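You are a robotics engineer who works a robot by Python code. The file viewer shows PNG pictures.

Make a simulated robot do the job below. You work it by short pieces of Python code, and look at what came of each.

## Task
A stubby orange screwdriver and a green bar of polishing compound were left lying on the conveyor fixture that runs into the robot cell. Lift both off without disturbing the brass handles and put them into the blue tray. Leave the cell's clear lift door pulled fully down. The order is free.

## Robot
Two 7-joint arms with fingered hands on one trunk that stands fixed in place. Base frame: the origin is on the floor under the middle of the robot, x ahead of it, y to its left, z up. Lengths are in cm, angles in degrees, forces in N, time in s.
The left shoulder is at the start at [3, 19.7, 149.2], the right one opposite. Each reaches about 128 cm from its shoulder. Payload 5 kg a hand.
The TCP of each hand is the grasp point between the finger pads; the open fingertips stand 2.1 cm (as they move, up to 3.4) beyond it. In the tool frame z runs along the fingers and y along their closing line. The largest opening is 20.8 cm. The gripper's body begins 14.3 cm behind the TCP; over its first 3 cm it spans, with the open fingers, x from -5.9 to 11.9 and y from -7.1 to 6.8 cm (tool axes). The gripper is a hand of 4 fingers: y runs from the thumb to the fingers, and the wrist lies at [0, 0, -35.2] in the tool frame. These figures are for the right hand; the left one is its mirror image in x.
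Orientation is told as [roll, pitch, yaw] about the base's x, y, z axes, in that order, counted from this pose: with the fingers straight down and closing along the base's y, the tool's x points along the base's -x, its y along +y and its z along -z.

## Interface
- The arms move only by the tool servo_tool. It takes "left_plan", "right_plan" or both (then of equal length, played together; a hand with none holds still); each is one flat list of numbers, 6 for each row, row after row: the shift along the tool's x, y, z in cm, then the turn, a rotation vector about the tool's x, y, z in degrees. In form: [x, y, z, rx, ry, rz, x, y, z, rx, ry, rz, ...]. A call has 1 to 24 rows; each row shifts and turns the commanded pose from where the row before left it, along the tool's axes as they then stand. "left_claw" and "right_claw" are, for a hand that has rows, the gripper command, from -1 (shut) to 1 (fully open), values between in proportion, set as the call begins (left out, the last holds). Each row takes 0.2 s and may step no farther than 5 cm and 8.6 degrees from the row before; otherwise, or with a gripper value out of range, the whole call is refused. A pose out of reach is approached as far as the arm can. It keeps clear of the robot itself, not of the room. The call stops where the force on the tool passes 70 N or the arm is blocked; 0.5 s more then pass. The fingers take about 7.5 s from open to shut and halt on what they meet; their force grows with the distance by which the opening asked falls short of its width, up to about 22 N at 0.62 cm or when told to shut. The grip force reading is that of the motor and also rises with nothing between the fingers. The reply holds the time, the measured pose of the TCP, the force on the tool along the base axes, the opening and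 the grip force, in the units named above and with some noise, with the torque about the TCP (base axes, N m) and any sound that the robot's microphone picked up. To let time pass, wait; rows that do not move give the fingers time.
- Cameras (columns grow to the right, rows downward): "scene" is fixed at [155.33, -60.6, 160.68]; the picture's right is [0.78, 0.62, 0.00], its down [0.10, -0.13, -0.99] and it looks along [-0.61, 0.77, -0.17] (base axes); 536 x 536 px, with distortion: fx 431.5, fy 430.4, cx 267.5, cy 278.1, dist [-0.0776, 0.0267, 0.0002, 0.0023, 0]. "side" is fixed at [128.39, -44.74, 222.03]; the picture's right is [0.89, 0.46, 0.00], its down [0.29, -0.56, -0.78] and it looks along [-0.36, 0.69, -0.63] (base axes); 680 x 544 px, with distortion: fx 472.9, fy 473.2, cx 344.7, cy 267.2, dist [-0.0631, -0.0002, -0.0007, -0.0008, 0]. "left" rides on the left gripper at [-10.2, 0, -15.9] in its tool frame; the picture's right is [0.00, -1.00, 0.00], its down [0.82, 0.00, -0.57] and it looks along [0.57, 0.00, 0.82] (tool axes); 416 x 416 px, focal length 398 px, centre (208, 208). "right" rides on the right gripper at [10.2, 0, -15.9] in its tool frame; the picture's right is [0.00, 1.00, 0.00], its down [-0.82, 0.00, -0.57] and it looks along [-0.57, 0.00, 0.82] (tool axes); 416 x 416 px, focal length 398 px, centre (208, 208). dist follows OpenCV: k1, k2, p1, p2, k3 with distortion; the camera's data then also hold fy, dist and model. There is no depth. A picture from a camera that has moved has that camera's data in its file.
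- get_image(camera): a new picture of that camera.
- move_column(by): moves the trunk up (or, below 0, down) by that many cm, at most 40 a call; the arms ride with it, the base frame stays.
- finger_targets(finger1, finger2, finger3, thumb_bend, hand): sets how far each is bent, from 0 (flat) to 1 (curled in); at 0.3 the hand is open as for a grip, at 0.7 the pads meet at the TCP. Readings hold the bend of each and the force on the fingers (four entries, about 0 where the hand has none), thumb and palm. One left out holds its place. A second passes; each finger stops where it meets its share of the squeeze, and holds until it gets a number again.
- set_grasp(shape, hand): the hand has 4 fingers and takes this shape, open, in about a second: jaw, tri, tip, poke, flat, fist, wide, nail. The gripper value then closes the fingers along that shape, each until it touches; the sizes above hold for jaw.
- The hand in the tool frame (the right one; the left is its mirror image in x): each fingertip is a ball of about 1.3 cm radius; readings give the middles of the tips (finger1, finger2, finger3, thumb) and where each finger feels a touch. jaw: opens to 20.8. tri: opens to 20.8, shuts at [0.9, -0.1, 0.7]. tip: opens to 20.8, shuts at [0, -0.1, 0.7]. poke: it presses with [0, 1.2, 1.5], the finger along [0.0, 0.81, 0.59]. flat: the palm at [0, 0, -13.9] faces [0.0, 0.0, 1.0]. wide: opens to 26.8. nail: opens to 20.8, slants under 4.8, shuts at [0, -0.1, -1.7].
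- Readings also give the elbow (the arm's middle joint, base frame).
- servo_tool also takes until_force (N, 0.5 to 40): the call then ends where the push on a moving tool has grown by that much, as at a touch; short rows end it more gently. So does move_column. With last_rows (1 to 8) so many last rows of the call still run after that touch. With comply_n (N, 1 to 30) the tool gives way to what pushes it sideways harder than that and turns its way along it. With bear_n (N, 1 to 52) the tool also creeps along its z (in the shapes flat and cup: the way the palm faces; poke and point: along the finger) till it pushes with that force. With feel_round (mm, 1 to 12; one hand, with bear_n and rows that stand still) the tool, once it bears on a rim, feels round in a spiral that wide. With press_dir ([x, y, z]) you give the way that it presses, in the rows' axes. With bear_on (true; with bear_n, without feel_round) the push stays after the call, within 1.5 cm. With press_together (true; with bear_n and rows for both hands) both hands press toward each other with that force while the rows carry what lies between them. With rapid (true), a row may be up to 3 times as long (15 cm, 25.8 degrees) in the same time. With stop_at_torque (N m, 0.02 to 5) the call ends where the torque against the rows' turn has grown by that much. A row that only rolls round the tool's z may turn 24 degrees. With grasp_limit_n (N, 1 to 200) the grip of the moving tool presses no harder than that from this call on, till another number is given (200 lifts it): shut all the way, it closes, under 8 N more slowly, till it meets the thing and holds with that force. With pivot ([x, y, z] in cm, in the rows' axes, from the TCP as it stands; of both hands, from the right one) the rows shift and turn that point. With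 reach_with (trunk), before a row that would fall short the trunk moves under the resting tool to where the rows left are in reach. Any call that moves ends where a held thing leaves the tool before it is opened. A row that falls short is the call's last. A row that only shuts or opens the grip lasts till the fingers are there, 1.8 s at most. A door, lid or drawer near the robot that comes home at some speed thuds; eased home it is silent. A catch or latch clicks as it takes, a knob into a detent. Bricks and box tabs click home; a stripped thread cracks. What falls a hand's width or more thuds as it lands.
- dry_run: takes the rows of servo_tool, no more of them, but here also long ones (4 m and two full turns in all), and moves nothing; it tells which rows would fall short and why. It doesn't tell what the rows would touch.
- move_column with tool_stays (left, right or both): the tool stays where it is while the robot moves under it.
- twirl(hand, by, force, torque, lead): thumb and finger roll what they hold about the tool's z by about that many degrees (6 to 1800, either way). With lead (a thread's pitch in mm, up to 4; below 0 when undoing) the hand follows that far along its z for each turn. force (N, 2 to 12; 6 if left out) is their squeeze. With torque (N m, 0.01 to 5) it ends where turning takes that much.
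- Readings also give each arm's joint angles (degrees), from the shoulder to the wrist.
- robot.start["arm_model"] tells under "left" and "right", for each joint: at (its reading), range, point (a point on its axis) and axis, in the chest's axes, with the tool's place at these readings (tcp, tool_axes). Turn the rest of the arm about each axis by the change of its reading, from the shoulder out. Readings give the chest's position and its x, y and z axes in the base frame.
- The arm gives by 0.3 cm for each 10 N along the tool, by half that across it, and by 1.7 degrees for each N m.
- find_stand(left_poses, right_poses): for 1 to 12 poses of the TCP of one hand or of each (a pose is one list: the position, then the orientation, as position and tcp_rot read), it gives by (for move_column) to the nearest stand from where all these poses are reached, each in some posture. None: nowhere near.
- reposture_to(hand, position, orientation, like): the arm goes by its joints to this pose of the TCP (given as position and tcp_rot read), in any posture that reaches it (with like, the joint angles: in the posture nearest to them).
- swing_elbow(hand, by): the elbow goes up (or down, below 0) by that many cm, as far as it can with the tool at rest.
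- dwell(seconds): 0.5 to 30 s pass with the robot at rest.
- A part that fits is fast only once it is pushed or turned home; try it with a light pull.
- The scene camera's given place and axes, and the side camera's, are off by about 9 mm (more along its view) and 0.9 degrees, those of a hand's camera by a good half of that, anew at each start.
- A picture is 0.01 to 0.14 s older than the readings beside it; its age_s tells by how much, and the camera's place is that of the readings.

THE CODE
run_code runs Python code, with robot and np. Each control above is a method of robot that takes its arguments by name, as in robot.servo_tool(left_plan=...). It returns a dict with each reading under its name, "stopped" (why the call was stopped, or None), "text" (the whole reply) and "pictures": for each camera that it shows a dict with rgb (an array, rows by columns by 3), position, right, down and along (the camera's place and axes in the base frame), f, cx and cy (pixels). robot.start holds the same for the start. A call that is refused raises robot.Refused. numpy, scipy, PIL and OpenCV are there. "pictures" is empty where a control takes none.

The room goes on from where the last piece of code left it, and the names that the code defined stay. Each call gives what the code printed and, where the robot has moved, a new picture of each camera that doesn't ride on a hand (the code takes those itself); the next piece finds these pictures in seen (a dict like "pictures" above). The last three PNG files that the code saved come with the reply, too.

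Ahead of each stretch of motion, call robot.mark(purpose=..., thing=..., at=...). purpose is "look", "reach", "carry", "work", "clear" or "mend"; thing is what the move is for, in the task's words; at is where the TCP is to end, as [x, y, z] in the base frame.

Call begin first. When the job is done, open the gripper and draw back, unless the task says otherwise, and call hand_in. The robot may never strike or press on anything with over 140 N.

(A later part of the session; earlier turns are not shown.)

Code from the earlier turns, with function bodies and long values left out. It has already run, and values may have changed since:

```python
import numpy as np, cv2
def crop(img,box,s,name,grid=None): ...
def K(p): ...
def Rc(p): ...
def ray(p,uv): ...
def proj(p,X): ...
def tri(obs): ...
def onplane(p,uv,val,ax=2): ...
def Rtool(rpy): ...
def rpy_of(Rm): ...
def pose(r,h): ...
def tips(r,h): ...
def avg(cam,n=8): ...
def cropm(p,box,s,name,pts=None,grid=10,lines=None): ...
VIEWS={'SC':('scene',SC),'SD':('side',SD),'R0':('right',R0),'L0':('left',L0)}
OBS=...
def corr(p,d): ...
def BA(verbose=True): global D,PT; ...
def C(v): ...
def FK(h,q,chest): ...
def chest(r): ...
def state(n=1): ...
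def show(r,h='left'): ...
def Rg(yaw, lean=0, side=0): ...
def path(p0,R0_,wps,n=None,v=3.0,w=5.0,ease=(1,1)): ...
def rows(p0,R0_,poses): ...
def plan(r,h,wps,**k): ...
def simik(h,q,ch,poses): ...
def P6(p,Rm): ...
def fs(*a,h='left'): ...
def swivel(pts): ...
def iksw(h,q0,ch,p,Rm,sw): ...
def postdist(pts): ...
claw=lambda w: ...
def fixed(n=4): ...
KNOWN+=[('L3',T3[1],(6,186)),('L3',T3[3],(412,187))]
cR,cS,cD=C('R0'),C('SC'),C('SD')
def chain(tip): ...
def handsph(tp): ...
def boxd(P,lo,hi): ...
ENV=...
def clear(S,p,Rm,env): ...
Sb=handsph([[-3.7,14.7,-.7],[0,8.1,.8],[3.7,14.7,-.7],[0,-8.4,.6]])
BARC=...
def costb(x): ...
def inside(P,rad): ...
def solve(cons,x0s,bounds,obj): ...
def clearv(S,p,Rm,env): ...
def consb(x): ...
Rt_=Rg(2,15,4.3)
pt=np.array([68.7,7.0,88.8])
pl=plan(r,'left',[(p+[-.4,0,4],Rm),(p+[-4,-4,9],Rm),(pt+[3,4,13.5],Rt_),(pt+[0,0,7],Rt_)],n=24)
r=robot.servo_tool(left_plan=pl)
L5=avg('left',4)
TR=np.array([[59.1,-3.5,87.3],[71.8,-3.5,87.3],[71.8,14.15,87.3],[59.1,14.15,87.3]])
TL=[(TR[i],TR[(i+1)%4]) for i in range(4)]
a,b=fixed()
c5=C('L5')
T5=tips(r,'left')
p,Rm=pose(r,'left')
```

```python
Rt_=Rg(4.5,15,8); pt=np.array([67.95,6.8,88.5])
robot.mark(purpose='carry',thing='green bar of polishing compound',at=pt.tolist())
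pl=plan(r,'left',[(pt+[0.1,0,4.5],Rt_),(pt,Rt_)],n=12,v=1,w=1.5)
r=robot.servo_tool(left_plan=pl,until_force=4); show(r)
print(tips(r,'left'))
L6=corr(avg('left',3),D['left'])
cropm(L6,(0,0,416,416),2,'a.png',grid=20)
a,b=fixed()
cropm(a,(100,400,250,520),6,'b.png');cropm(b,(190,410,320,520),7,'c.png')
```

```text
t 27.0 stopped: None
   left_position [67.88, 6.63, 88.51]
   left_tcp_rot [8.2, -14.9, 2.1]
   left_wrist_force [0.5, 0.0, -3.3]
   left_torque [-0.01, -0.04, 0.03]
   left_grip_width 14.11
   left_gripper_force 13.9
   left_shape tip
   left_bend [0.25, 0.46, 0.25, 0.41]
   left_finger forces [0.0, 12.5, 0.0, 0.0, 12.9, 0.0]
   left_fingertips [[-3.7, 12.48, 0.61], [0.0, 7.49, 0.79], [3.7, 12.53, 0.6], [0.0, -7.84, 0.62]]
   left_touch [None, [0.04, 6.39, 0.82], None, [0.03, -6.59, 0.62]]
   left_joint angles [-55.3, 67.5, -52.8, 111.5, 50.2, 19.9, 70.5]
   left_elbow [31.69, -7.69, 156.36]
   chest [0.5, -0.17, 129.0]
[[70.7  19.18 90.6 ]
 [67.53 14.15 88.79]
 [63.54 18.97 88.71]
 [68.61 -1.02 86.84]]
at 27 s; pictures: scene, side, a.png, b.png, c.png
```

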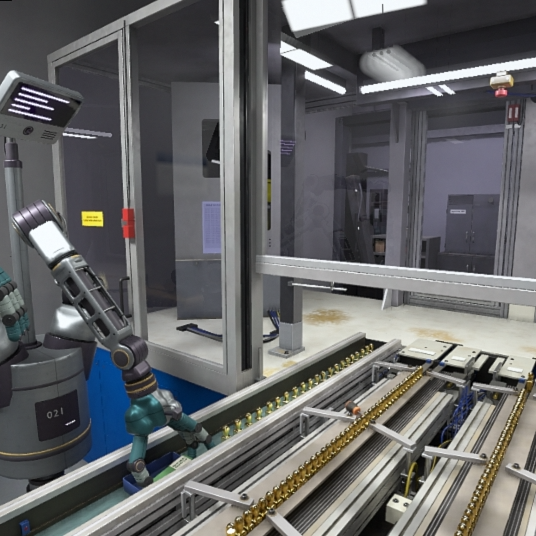

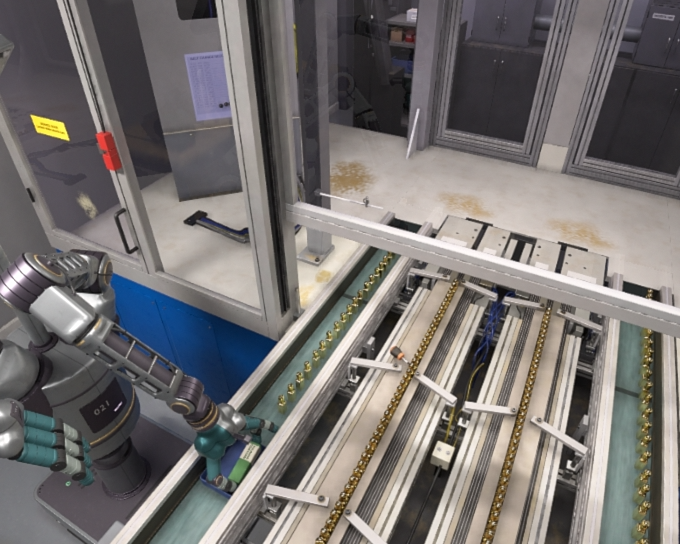

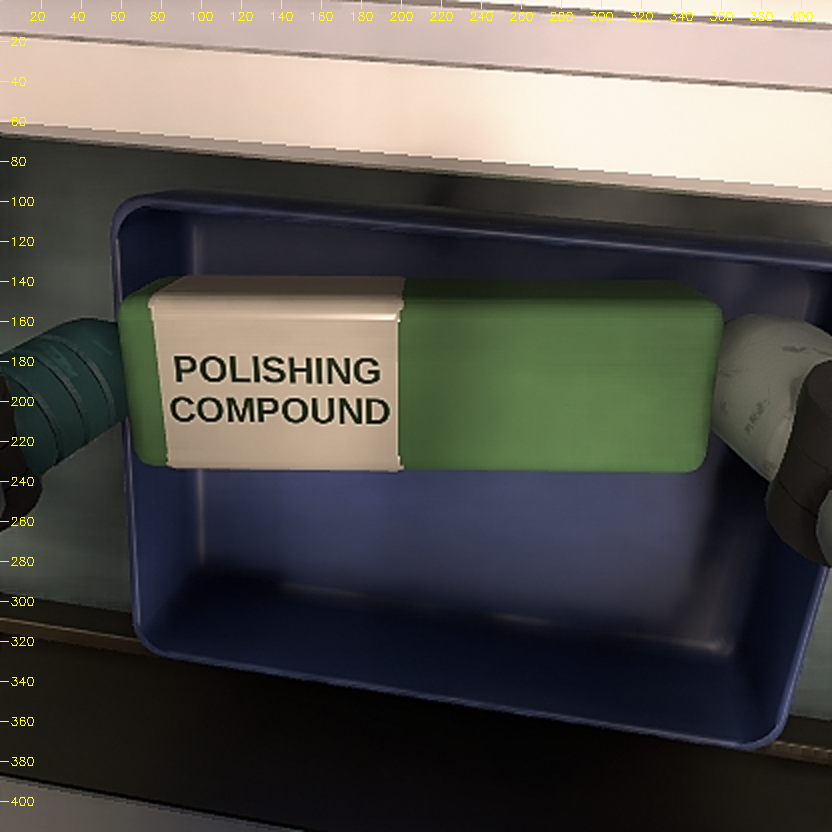

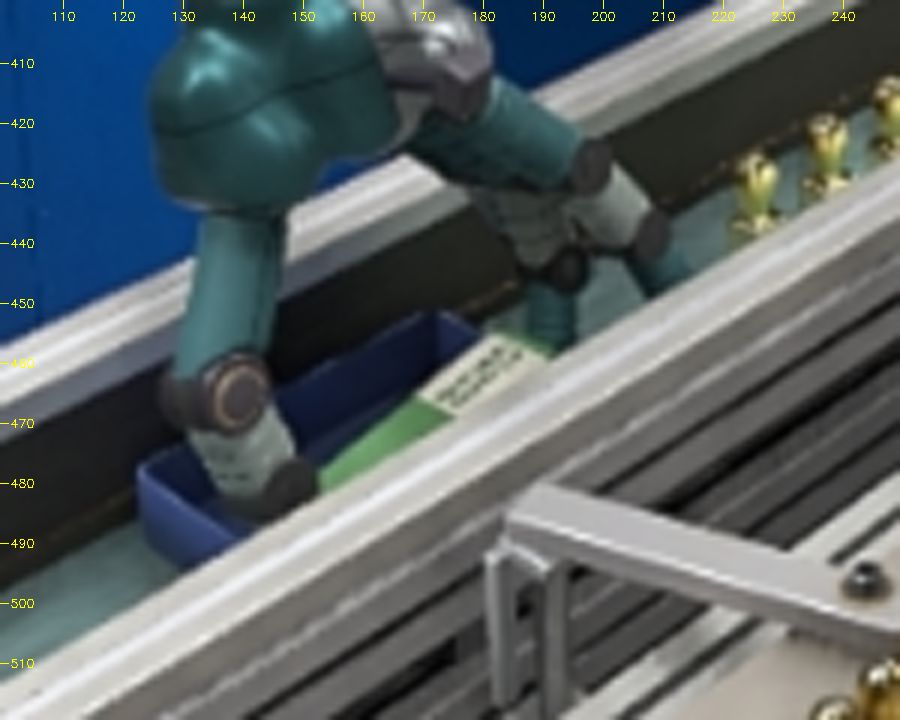

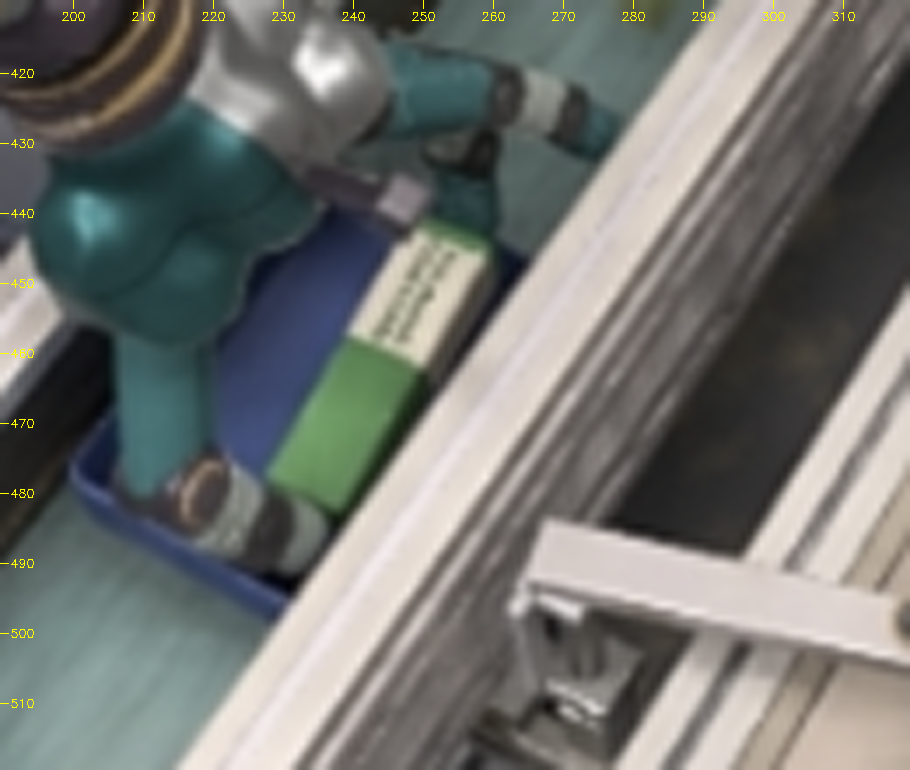

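```python
robot.mark(purpose='clear',thing='green bar of polishing compound',at=[68,6.8,100])
r=robot.servo_tool(left_plan=[0]*6*4,left_claw=claw(13.7)); show(r); print(r['text'][-200:])
L6=corr(avg('left',3),D['left'])
cropm(L6,(0,0,416,416),2,'a.png',grid=20)
a,b=fixed()
cropm(a,(100,400,250,520),6,'b.png');cropm(b,(190,410,320,520),7,'c.png')
```

```text
t 28.0 stopped: None
   left_position [67.88, 6.63, 88.52]
   left_tcp_rot [8.2, -14.9, 2.1]
   left_wrist_force [-0.5, -0.5, -1.9]
   left_mean force [-0.11, 0.36, -2.72]
   left_torque [0.02, -0.03, 0.0]
   left_grip_width 14.11
   left_gripper_force 14.1
   left_shape tip
   left_bend [0.25, 0.46, 0.25, 0.41]
   left_finger forces [0.0, 12.6, 0.0, 0.0, 12.8, 0.0]
   left_fingertips [[-3.7, 12.48, 0.61], [0.0, 7.49, 0.79], [3.7, 12.53, 0.6], [0.0, -7.84, 0.62]]
   left_touch [None, [0.0, 6.45, 0.83], None, [0.04, -6.68, 0.58]]
   left_joint angles [-55.2, 67.4, -52.8, 111.5, 50.2, 19.9, 70.5]
   left_elbow [31.69, -7.69, 156.36]
   chest [0.51, -0.17, 129.0]
rn about the tool's z of: [340.0, -120.0]
trunk travel left (down, up): [-14.4, 34.6]
chest position: [0.51, -0.17, 129.0]
chest axes: [[1.0, 0.0, -0.0035], [0.0, 1.0, 0.0017], [0.0035, -0.0017, 1.0]]
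at 28 s; pictures: scene, side, a.png, b.png, c.png
```

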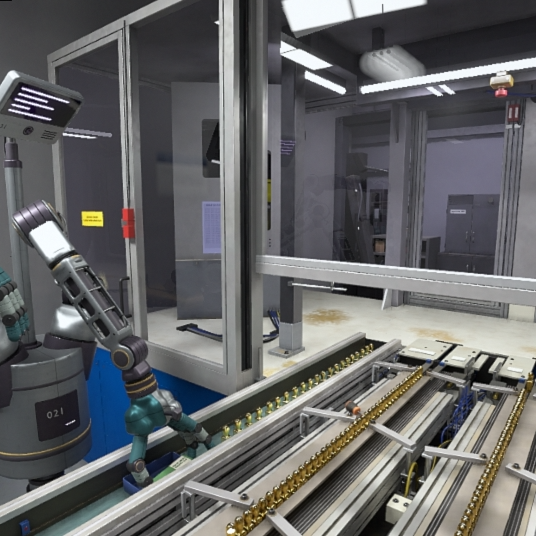

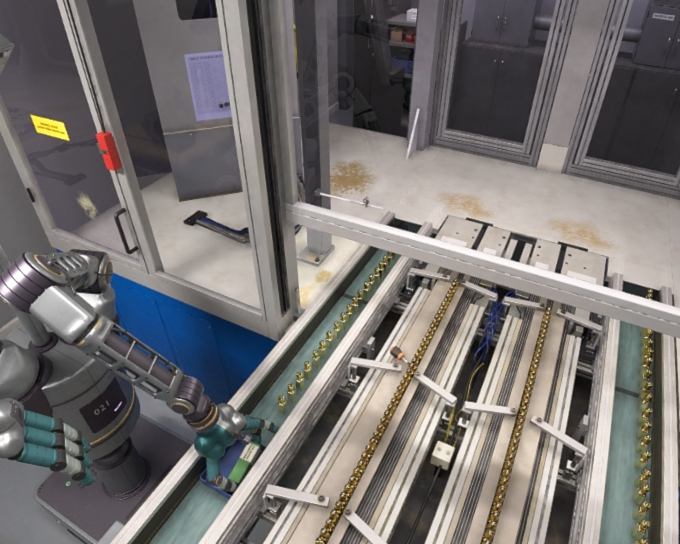

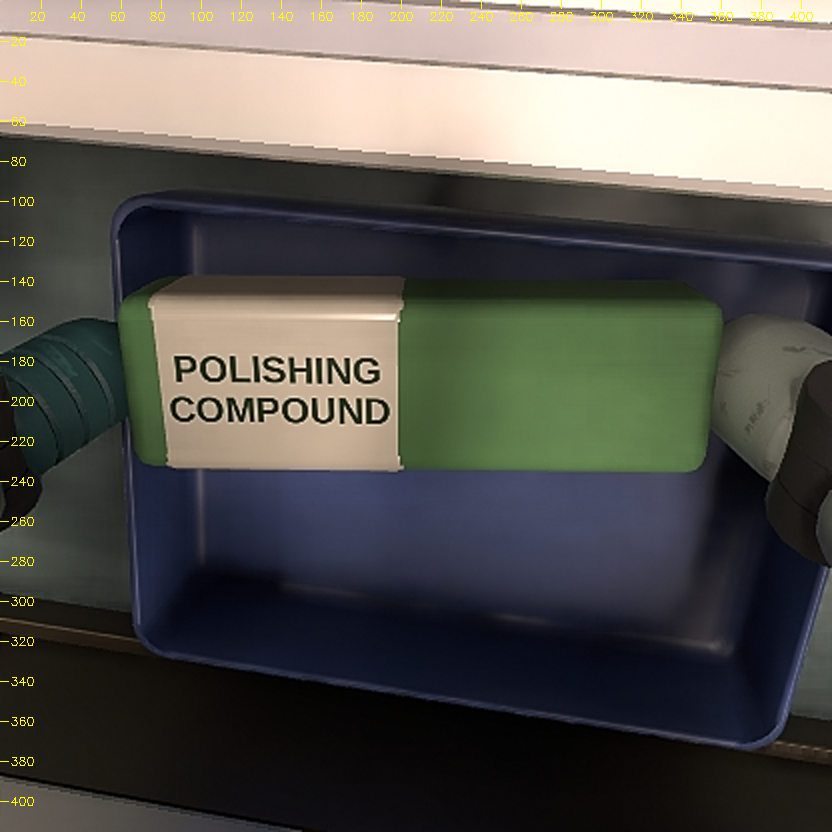

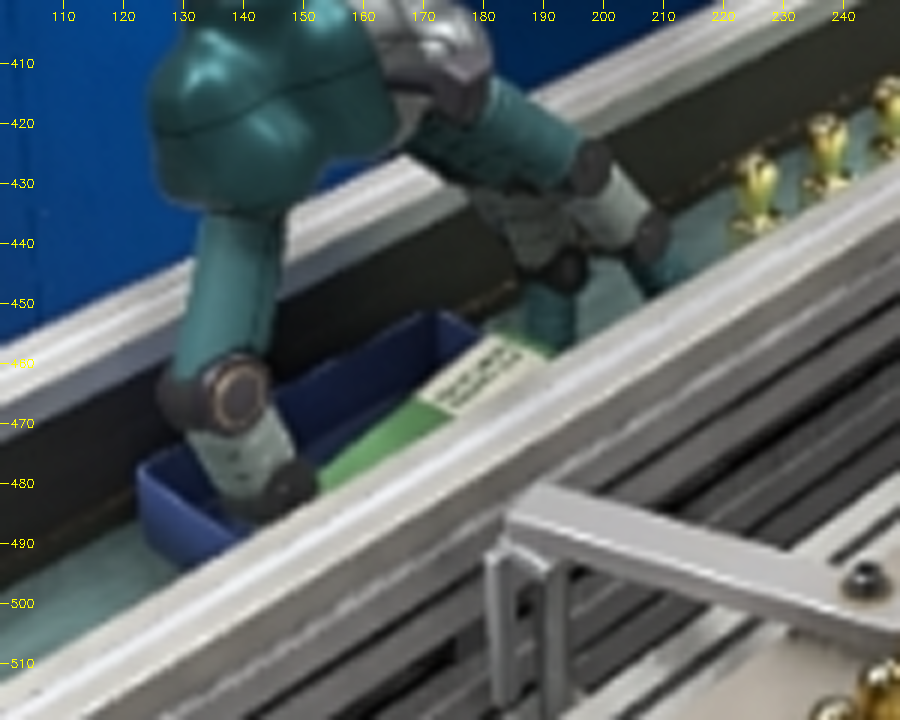

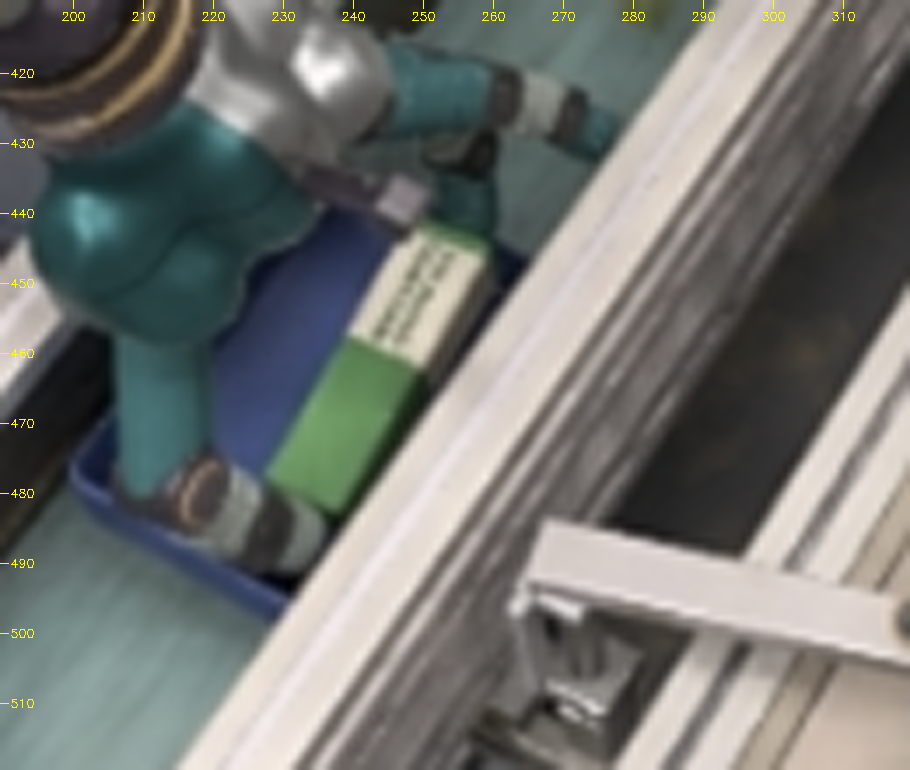

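```python
p,Rm=pose(r,'left')
pl=[0]*6+rows(p,Rm,[(p+[0,.15,0.03],Rm),(p+[0,.35,.1],Rm)])+[0]*12
r=robot.servo_tool(left_plan=pl,left_claw=claw(14.6)); print(r['text'])
L6=corr(avg('left',3),D['left'])
cropm(L6,(0,0,416,416),2,'a.png',grid=20)
```

```text
clock: 29.8
left_position: [67.8, 7.12, 88.59]
left_tcp_rot: [8.2, -15.0, 2.1]
left_wrist_force: [-0.5, 1.6, 0.3]
left_mean force: [-0.08, 1.81, -0.13]
left_torque: [0.02, -0.04, 0.02]
left_grip_width: 14.78
left_gripper_force: 0.1
left_shape: tip
left_bend: [0.02, 0.42, 0.02, 0.41]
left_finger forces: [0.0, 0.1, 0.0, 0.1, 1.7, 0.1]
left_fingertips: [[-3.72, 15.94, -1.58], [0.06, 8.52, 0.88], [3.81, 15.98, -1.66], [0.05, -9.06, 0.6]]
left_touch: [-, -, -, [0.13, -10.74, -0.03]]
left_joint angles: [-55.0, 67.1, -52.8, 111.7, 50.1, 19.7, 70.2]
left_elbow: [31.86, -7.65, 156.46]
right_position: [55.06, -36.41, 135.89]
right_tcp_rot: [-0.1, -0.1, -34.8]
right_wrist_force: [0.6, 0.3, 0.4]
right_mean force: [0.03, 0.14, -0.14]
right_torque: [0.03, -0.01, 0.0]
right_grip_width: 20.78
right_gripper_force: 0.1
right_shape: jaw
right_bend: [0.3, 0.3, 0.3, 0.3]
right_finger forces: [0.0, 0.0, 0.1, 0.0, 0.0, 0.0]
right_fingertips: [[3.72, 11.53, 0.91], [0.0, 11.57, 0.93], [-3.74, 11.62, 0.94], [0.02, -11.9, 0.56]]
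right_joint angles: [-20.0, 3.7, -22.2, 94.9, -19.1, 81.2, -54.6]
right_elbow: [10.1, -35.17, 174.01]
left joints allow a turn about the tool's z of: [340.0, -120.0]
trunk travel left (down, up): [-14.4, 34.6]
chest position: [0.49, -0.15, 129.0]
chest axes: [[1.0, 0.0, -0.0033], [0.0, 1.0, 0.0015], [0.0033, -0.0015, 1.0]]
at 30 s; pictures: scene, side, a.png
```

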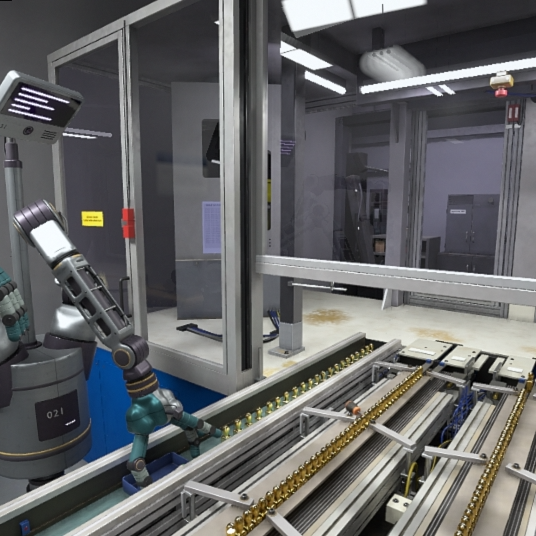

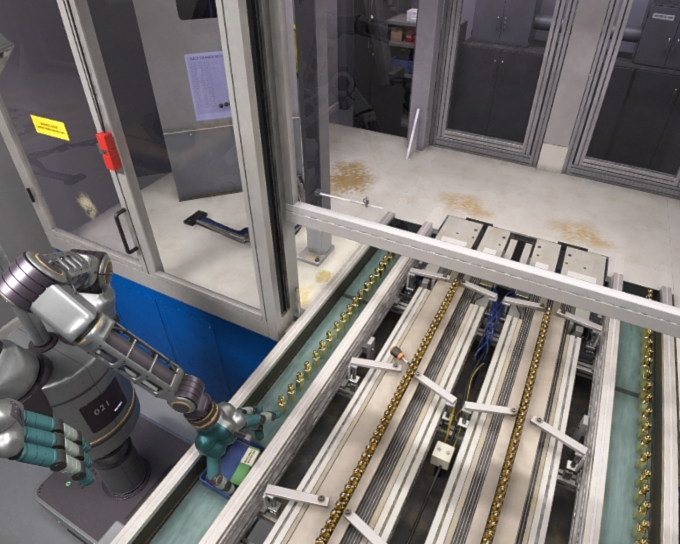

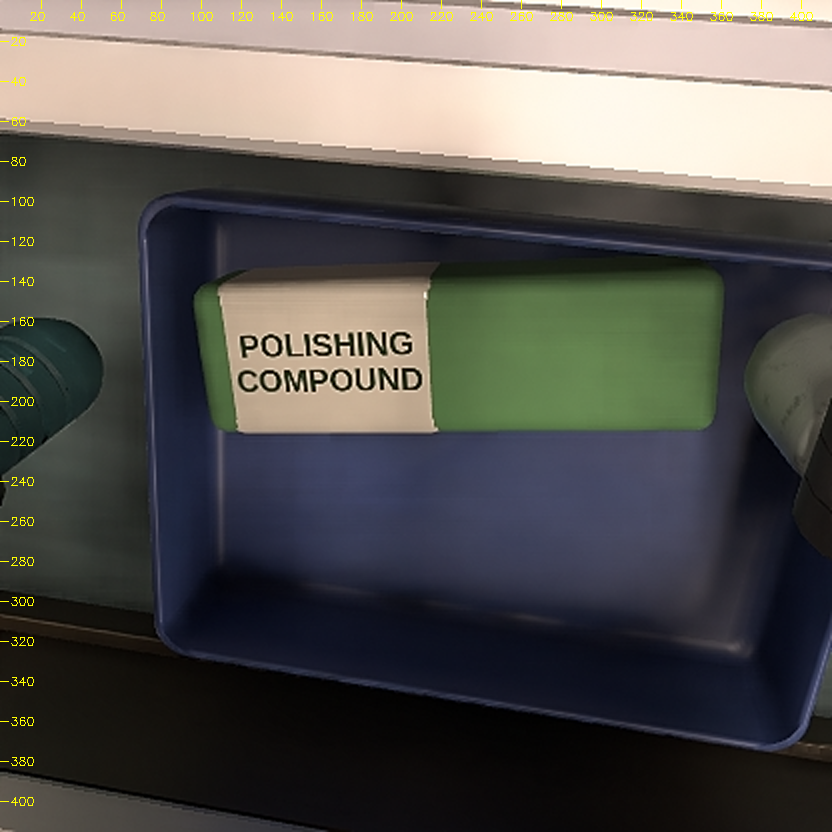

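```python
p,Rm=pose(r,'left'); ch2=chest(r)
Rpre=Rg(-16,22,18); ppre=np.array([92,60,101.])
wps=[(p+[-.2,0,5],Rm),(p+[2.5,5,12.5],Rg(3,15.5,9)),((82,35,103),Rg(-8,19,15)),(ppre,Rpre)]
ps=path(p,Rm,wps,n=24)
ps2=ps+path(ppre,Rpre,[((93,63.4,93.8),Rg(-16,23,5))],n=5)
for (q,e,w_,err),pp in zip(simik('left',r['left_joint angles'],ch2,ps2),ps2):
    pts=FK('left',q,ch2)[2]; X=np.linspace(pts[4],pts[5],20)
    print(pp[0],q.round(0),e,w_,round(swivel(pts)),'post',round(postdist(pts),1),'rail',boxd(X,(50,64.4,135.2),(190,69,250)).min().round(1))
print(robot.dry_run(left_plan=rows(p,Rm,ps[1::2]+ps2[24:]))['text'])
```

```text
[67.72  7.12 89.44] [-55.  67. -53. 112.  50.  20.  70.] [ 31.59  -7.95 156.71] [ 58.88   1.77 123.11] -29 post 33.3 rail 63.8
[67.63  7.12 91.09] [-57.  66. -55. 112.  49.  22.  71.] [ 30.58  -8.13 157.54] [ 58.79   1.77 124.77] -30 post 33.3 rail 63.5
[67.6   7.12 93.4 ] [-59.  65. -57. 113.  48.  24.  72.] [ 29.22  -8.34 158.6 ] [ 58.76   1.77 127.08] -31 post 33.3 rail 63.2
[68.03  7.9  96.53] [-61.  63. -61. 112.  46.  27.  72.] [ 27.95  -8.07 159.92] [ 59.15   2.48 130.18] -32 post 33.3 rail 62.1
[69.1   9.88 99.49] [-61.  62. -64. 111.  43.  30.  71.] [ 27.6   -7.05 161.07] [ 60.11   4.27 133.08] -33 post 33.3 rail 60.2
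[ 70.29  12.11 101.09] [-60.  61. -65. 110.  42.  31.  70.] [ 28.15  -5.81 161.65] [ 61.17   6.31 134.61] -33 post 33.3 rail 58.1
[ 71.48  14.33 101.55] [-57.  60. -65. 109.  41.  31.  68.] [ 29.22  -4.48 161.81] [ 62.14   8.34 134.98] -32 post 33.3 rail 56.1
[ 72.84  16.87 101.95] [-55.  59. -65. 108.  40.  30.  65.] [ 30.43  -2.88 161.95] [ 63.17  10.66 135.24] -31 post 33.3 rail 53.7
[ 74.32  19.65 102.27] [-52.  58. -65. 107.  39.  29.  62.] [ 31.74  -1.01 162.05] [ 64.23  13.23 135.4 ] -30 post 33.3 rail 51.2
[ 75.88  22.6  102.54] [-49.  57. -65. 106.  38.  28.  59.] [ 33.08   1.09 162.09] [ 65.3   15.98 135.48] -29 post 33.3 rail 48.4
[ 77.46  25.67 102.74] [-45.  56. -64. 104.  37.  27.  55.] [ 34.4    3.39 162.05] [ 66.37  18.89 135.48] -28 post 33.3 rail 45.5
[ 79.03  28.77 102.88] [-42.  54. -63. 102.  37.  26.  52.] [ 35.67   5.82 161.92] [ 67.42  21.88 135.41] -27 post 33.3 rail 42.5
[ 80.53  31.84 102.97] [-38.  53. -61. 100.  36.  26.  48.] [ 36.83   8.32 161.68] [ 68.43  24.9  135.31] -25 post 33.3 rail 39.5
[ 81.92  34.82 103.  ] [-34.  53. -60.  98.  35.  25.  45.] [ 37.88  10.79 161.32] [ 69.38  27.88 135.17] -24 post 31.4 rail 36.5
[ 83.22  37.73 102.98] [-30.  52. -58.  95.  35.  25.  42.] [ 38.82  13.21 160.83] [ 70.3   30.83 135.01] -23 post 29.4 rail 33.6
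[ 84.48  40.65 102.9 ] [-26.  52. -57.  93.  35.  25.  39.] [ 39.7   15.62 160.2 ] [ 71.19  33.8  134.78] -22 post 27.5 rail 30.6
[ 85.73  43.59 102.76] [-22.  51. -55.  90.  35.  26.  36.] [ 40.51  18.03 159.42] [ 72.06  36.8  134.51] -21 post 25.5 rail 27.6
[ 86.94  46.54 102.57] [-18.  51. -53.  87.  35.  26.  33.] [ 41.27  20.43 158.47] [ 72.92  39.84 134.18] -20 post 23.6 rail 24.6
[ 88.12  49.5  102.32] [-14.  52. -51.  83.  35.  27.  31.] [ 41.97  22.8  157.34] [ 73.76  42.9  133.79] -19 post 21.7 rail 21.5
[ 89.27  52.48 102.02] [-10.  52. -50.  79.  35.  28.  28.] [ 42.62  25.16 156.01] [ 74.57  46.   133.36] -19 post 19.8 rail 18.5
[ 90.39  55.48 101.65] [ -6.  53. -48.  75.  35.  29.  26.] [ 43.22  27.5  154.47] [ 75.37  49.14 132.88] -18 post 17.9 rail 15.4
[ 91.2   57.74 101.34] [ -3.  54. -47.  72.  35.  31.  24.] [ 43.63  29.25 153.15] [ 75.96  51.53 132.48] -18 post 16.6 rail 13.2
[ 91.74  59.24 101.12] [ -1.  54. -46.  69.  35.  32.  23.] [ 43.89  30.42 152.19] [ 76.34  53.13 132.2 ] -18 post 15.6 rail 11.7
[ 92.  60. 101.] [  0.  55. -46.  68.  36.  32.  23.] [ 44.01  31.   151.67] [ 76.53  53.94 132.05] -18 post 15.2 rail 10.9
[ 92.12  60.42 100.1 ] [  2.  56. -44.  66.  36.  34.  22.] [ 44.23  32.1  150.65] [ 76.83  55.24 131.4 ] -18 post 14.4 rail 9.9
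[92.38 61.27 98.3 ] [  6.  57. -42.  61.  37.  38.  22.] [ 44.64  34.26 148.34] [ 77.44  57.86 130.01] -17 post 12.8 rail 8.3
[92.62 62.12 96.5 ] [ 10.  60. -41.  56.  38.  42.  22.] [ 44.97  36.39 145.64] [ 78.06  60.49 128.52] -17 post 11.2 rail 7.6
[92.88 62.98 94.7 ] [ 14.  63. -39.  49.  39.  47.  23.] [ 45.18  38.53 142.44] [ 78.68  63.15 126.93] -17 post 9.4 rail 7.3
[93.  63.4 93.8] [ 16.  64. -39.  45.  40.  50.  23.] [ 45.21  39.62 140.58] [ 78.99  64.48 126.09] -17 post 8.5 rail 7.3
every row is in reach
left fingertips at the last pose, as now bent (base frame): [[100.0, 77.8, 97.9], [95.7, 71.7, 93.6], [93.5, 79.9, 95.1], [90.8, 54.7, 92.3]]
at 30 s; pictures: scene, side
```

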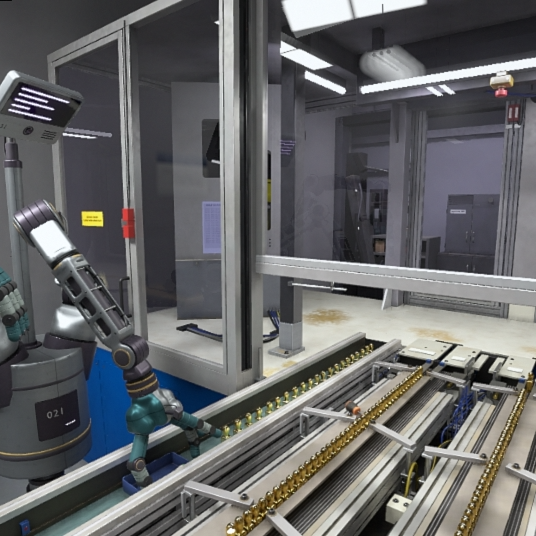

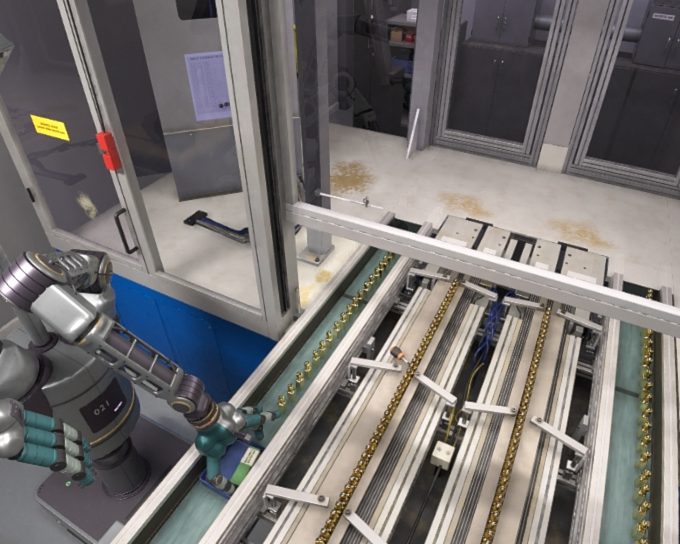

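```python
robot.mark(purpose='reach',thing='stubby orange screwdriver',at=[93,63.4,93.8])
ps=path(p,Rm,wps,n=24,ease=(0,1))
ps=[(p+[0,0.05,1.4],Rm)]+path(p+[0,.05,1.4],Rm,wps,n=23,ease=(0,1))
r=robot.servo_tool(left_plan=rows(p,Rm,ps),left_claw=claw(5.2)); show(r)
pts=FK('left',r['left_joint angles'],chest(r))[2]
print(tips(r,'left'),swivel(pts),postdist(pts))
L7=avg('left',6); VIEWS['L7']=('left',L7); r7=r
cropm(C('L7'),(0,0,416,416),2.5,'a.png',grid=20,pts=np.vstack([PT['b6'],tips(r,'left')[[1,3]]]))
a,b=fixed()
cropm(a,(220,240,420,440),5,'b.png',tips(r,'left'));cropm(b,(260,190,460,390),5,'c.png',tips(r,'left'))
```

```text
t 35.9 stopped: None
   left_position [92.09, 60.06, 100.87]
   left_tcp_rot [19.2, -20.8, -22.9]
   left_wrist_force [0.2, 0.5, -0.1]
   left_torque [0.04, 0.02, -0.02]
   left_grip_width 5.21
   left_gripper_force 0.0
   left_shape tip
   left_bend [0.0, 0.6, 0.0, 0.6]
   left_finger forces [0.0, 0.0, 0.1, 0.1, 0.1, 0.1]
   left_fingertips [[-3.65, 16.37, -2.0], [0.0, 3.85, 0.79], [3.65, 16.46, -2.0], [-0.03, -4.07, 0.62]]
   left_joint angles [-0.8, 54.7, -46.9, 68.6, 36.7, 32.3, 22.4]
   left_elbow [43.93, 30.75, 151.93]
   chest [0.56, 0.09, 129.02]
[[ 98.61  73.37 108.96]
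 [ 93.44  63.72 101.36]
 [ 92.35  76.11 106.4 ]
 [ 91.33  56.43  99.08]] -18.98156468108247 15.443048698954483
at 36 s; pictures: scene, side, a.png, b.png, c.png
```

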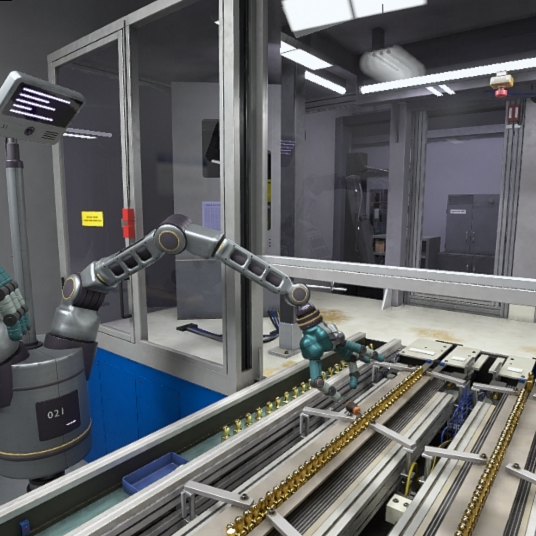

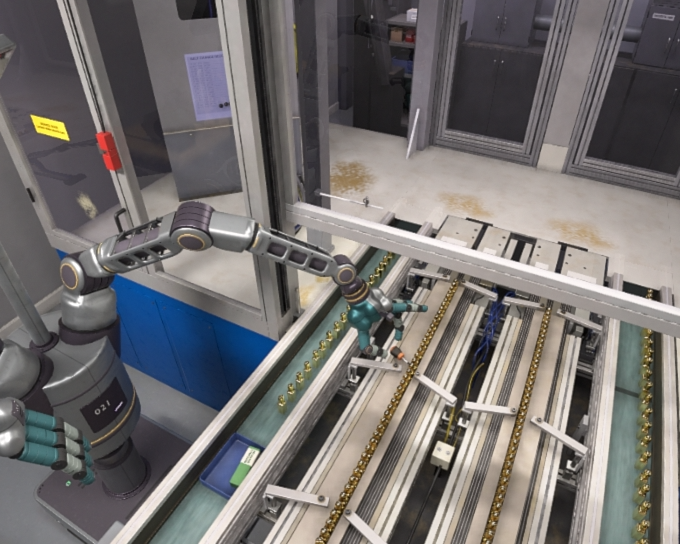

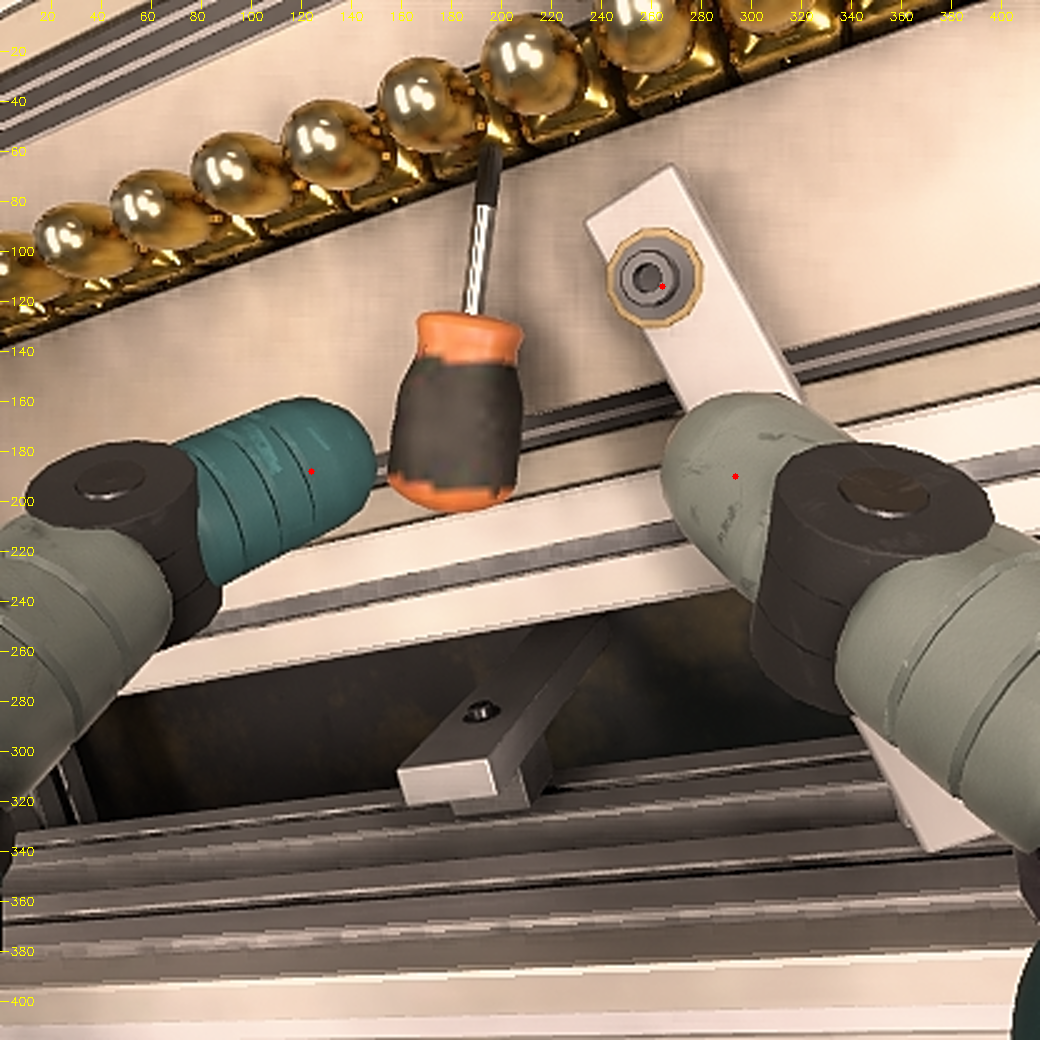

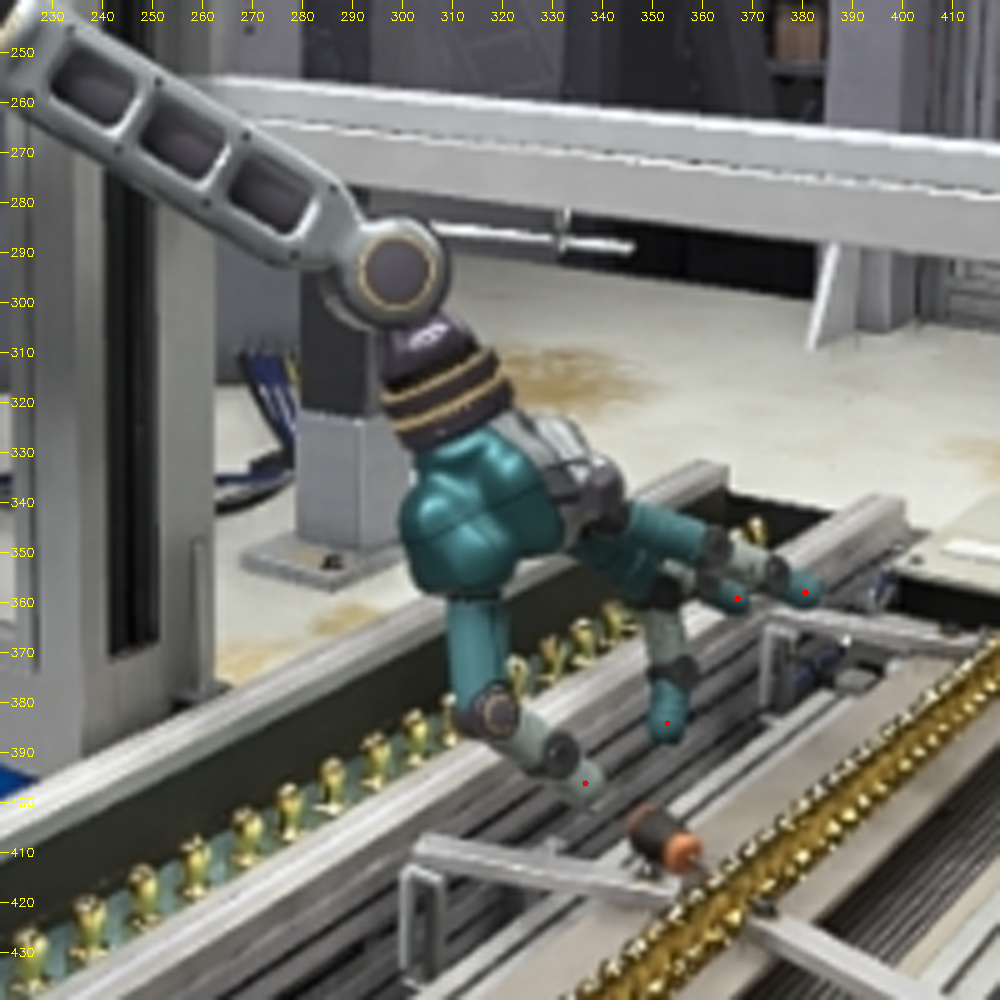

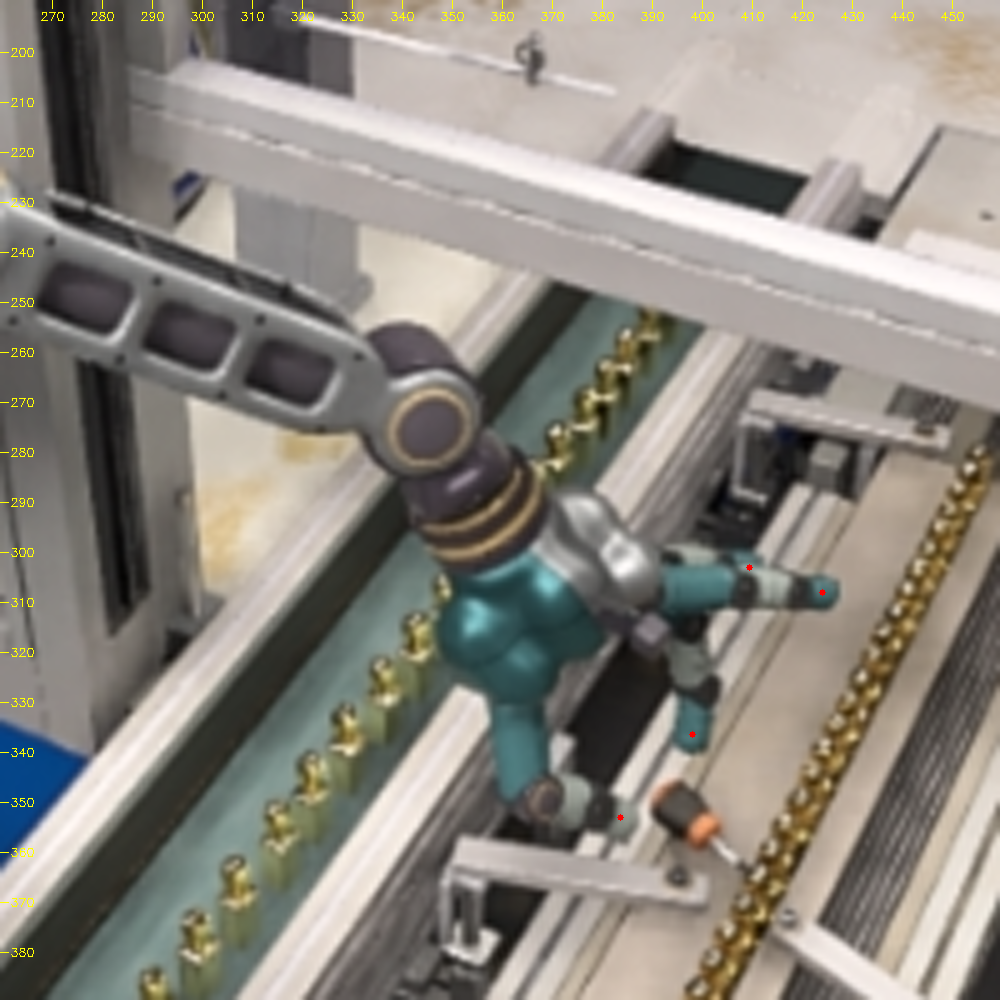

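```python
SC7,SD7=avg('scene',6),avg('side',6); VIEWS['SC7']=('scene',SC7);VIEWS['SD7']=('side',SD7)
T7=tips(r,'left')
OBS['b6']['L7']=(258.8,110.5); OBS['cl4']['L7']=(371,340)
OBS['trayA']['L5']=(115.5,281);OBS['trayB']['L5']=(353,298)
OBS['sdneck']={'L7':(189,127.5),'SD':(401.8,357.2),'SC':(357.7,411.2)}
OBS['sdmid']={'L7':(182,172),'SD':(394.8,350.8),'SC':(350,405.7)}
OBS['cl5']={'L7':(267.5,65.5),'SD':(401,369.5),'SC':(354.3,418.5)}
OBS['cl6']={'L7':(233,88),'SD':(401.3,364.7),'SC':(356,416)}
KNOWN+=[('SC7',T7[0],(380.6,358)),('SC7',T7[1],(353,384.3)),('SC7',T7[2],(366.8,359.3)),('SC7',T7[3],(336.4,396.2)),('SD7',T7[0],(424,308)),('SD7',T7[1],(398,336.3)),('SD7',T7[3],(383.2,353.3))]
BA(False)
for k in ('sdneck','sdmid','b6','cl3','cl4','cl5','cl6','trayA','trayB','trayAf','railB','stop'): print(k,PT[k],{v:tuple((proj(C(v),PT[k])[0]-uv).round(1).tolist()) for v,uv in OBS[k].items()})
c7=C('L7');zc=PT['sdmid'][2]
for n,uv,z in [('butt',(179,203.5),zc),('mid',(182,172),zc),('neck',(189,127.5),zc-.3),('tip',(196,57),zc-.7)]: print(n,onplane(c7,uv,z))
d=(PT['sdmid']-c7['position'])@c7['along']
for v in (130,140,150,160,170,180,190,197):
    pass
print('cm/px',d/c7['f'])
p,Rm=pose(r,'left')
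for n,obs in [('tDIP',[(c7,(353,196.5)),(C('SC7'),(331.7,390.3)),(C('SD7'),(379.7,351.3))]),('tPIP',[(C('SC7'),(319.3,381.6)),(C('SD7'),(368,349))])]:
    X,e=tri(obs);print(n,Rm.T@(X-p),e)
print(chain([0,-4.07,.62]))
cropm(c7,(130,30,290,220),6,'a.png')
```

```text
cost 58.22689208135495 164
scene [-0.69  0.66 -0.51 -0.37 -0.45 -0.17]
side [ 0.43  0.73  0.02 -0.43 -0.22 -0.35]
right [ 0.02  0.05 -0.61  0.42 -0.24 -0.42]
left [ 0.54 -0.08  1.14 -0.19  0.75 -0.19]
sdneck [95.94 63.07 92.43] {'L7': (-0.0, -0.0), 'SD': (-0.1, -0.2), 'SC': (-0.1, 0.1)}
sdmid [93.23 63.96 93.45] {'L7': (0.2, 0.2), 'SD': (1.0, 0.0), 'SC': (1.6, -0.3)}
b6 [95.6  58.1  93.54] {'SD': (0.4, -0.3), 'SC': (0.8, 0.0), 'L7': (0.2, 0.1)}
cl3 [80.75 52.38 93.14] {'L2': (-0.0, -0.3), 'SD': (-0.1, -0.4), 'SC': (-0.8, -0.0)}
cl4 [80.35 54.83 93.37] {'L2': (0.9, -0.7), 'SD': (0.1, -0.8), 'SC': (-0.2, -1.1), 'L7': (-0.2, 0.3)}
cl5 [97.98 57.07 93.05] {'L7': (0.0, 0.1), 'SD': (-0.2, 0.4), 'SC': (0.6, -0.3)}
cl6 [97.41 59.45 92.79] {'L7': (0.1, 0.1), 'SD': (0.5, 0.2), 'SC': (0.7, -0.4)}
trayA [58.82 13.91 87.22] {'SD': (-0.9, -0.5), 'SC': (-0.6, 0.1), 'L2': (0.4, 0.3), 'L1': (-0.2, 1.3), 'L5': (-0.2, -1.2)}
trayB [58.94 -3.37 87.36] {'SD': (-0.5, 0.2), 'SC': (-0.3, -0.7), 'L5': (-0.1, -0.2)}
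trayAf [59.41 13.61 83.92] {'SD': (-0.5, 0.2), 'SC': (0.5, -0.0)}
railB [ 50.42  64.9  135.57] {'SD': (-0.2, 0.0), 'SC': (0.2, -0.0)}
stop [ 51.29  65.86 105.13] {'SD': (0.1, -0.0), 'SC': (-0.1, 0.0)}
butt [91.27 64.79 93.45]
mid [93.25 63.97 93.45]
neck [95.88 62.8  93.15]
tip [99.93 61.27 92.75]
cm/px 0.06544094466781604
tDIP [-1.68 -5.56 -2.56] [array([-1.2,  0.8]), array([ 0.1, -0.2]), array([-0.1,  0.3])]
tPIP [-1.77 -8.37 -7.31] [array([-0.1,  0. ]), array([ 0.1, -0. ])]
[[  0.    -4.   -14.64]
 [  0.    -7.94  -7.05]
 [  0.    -6.74  -1.48]
 [  0.    -4.07   0.62]]
at 36 s; pictures: a.png
```

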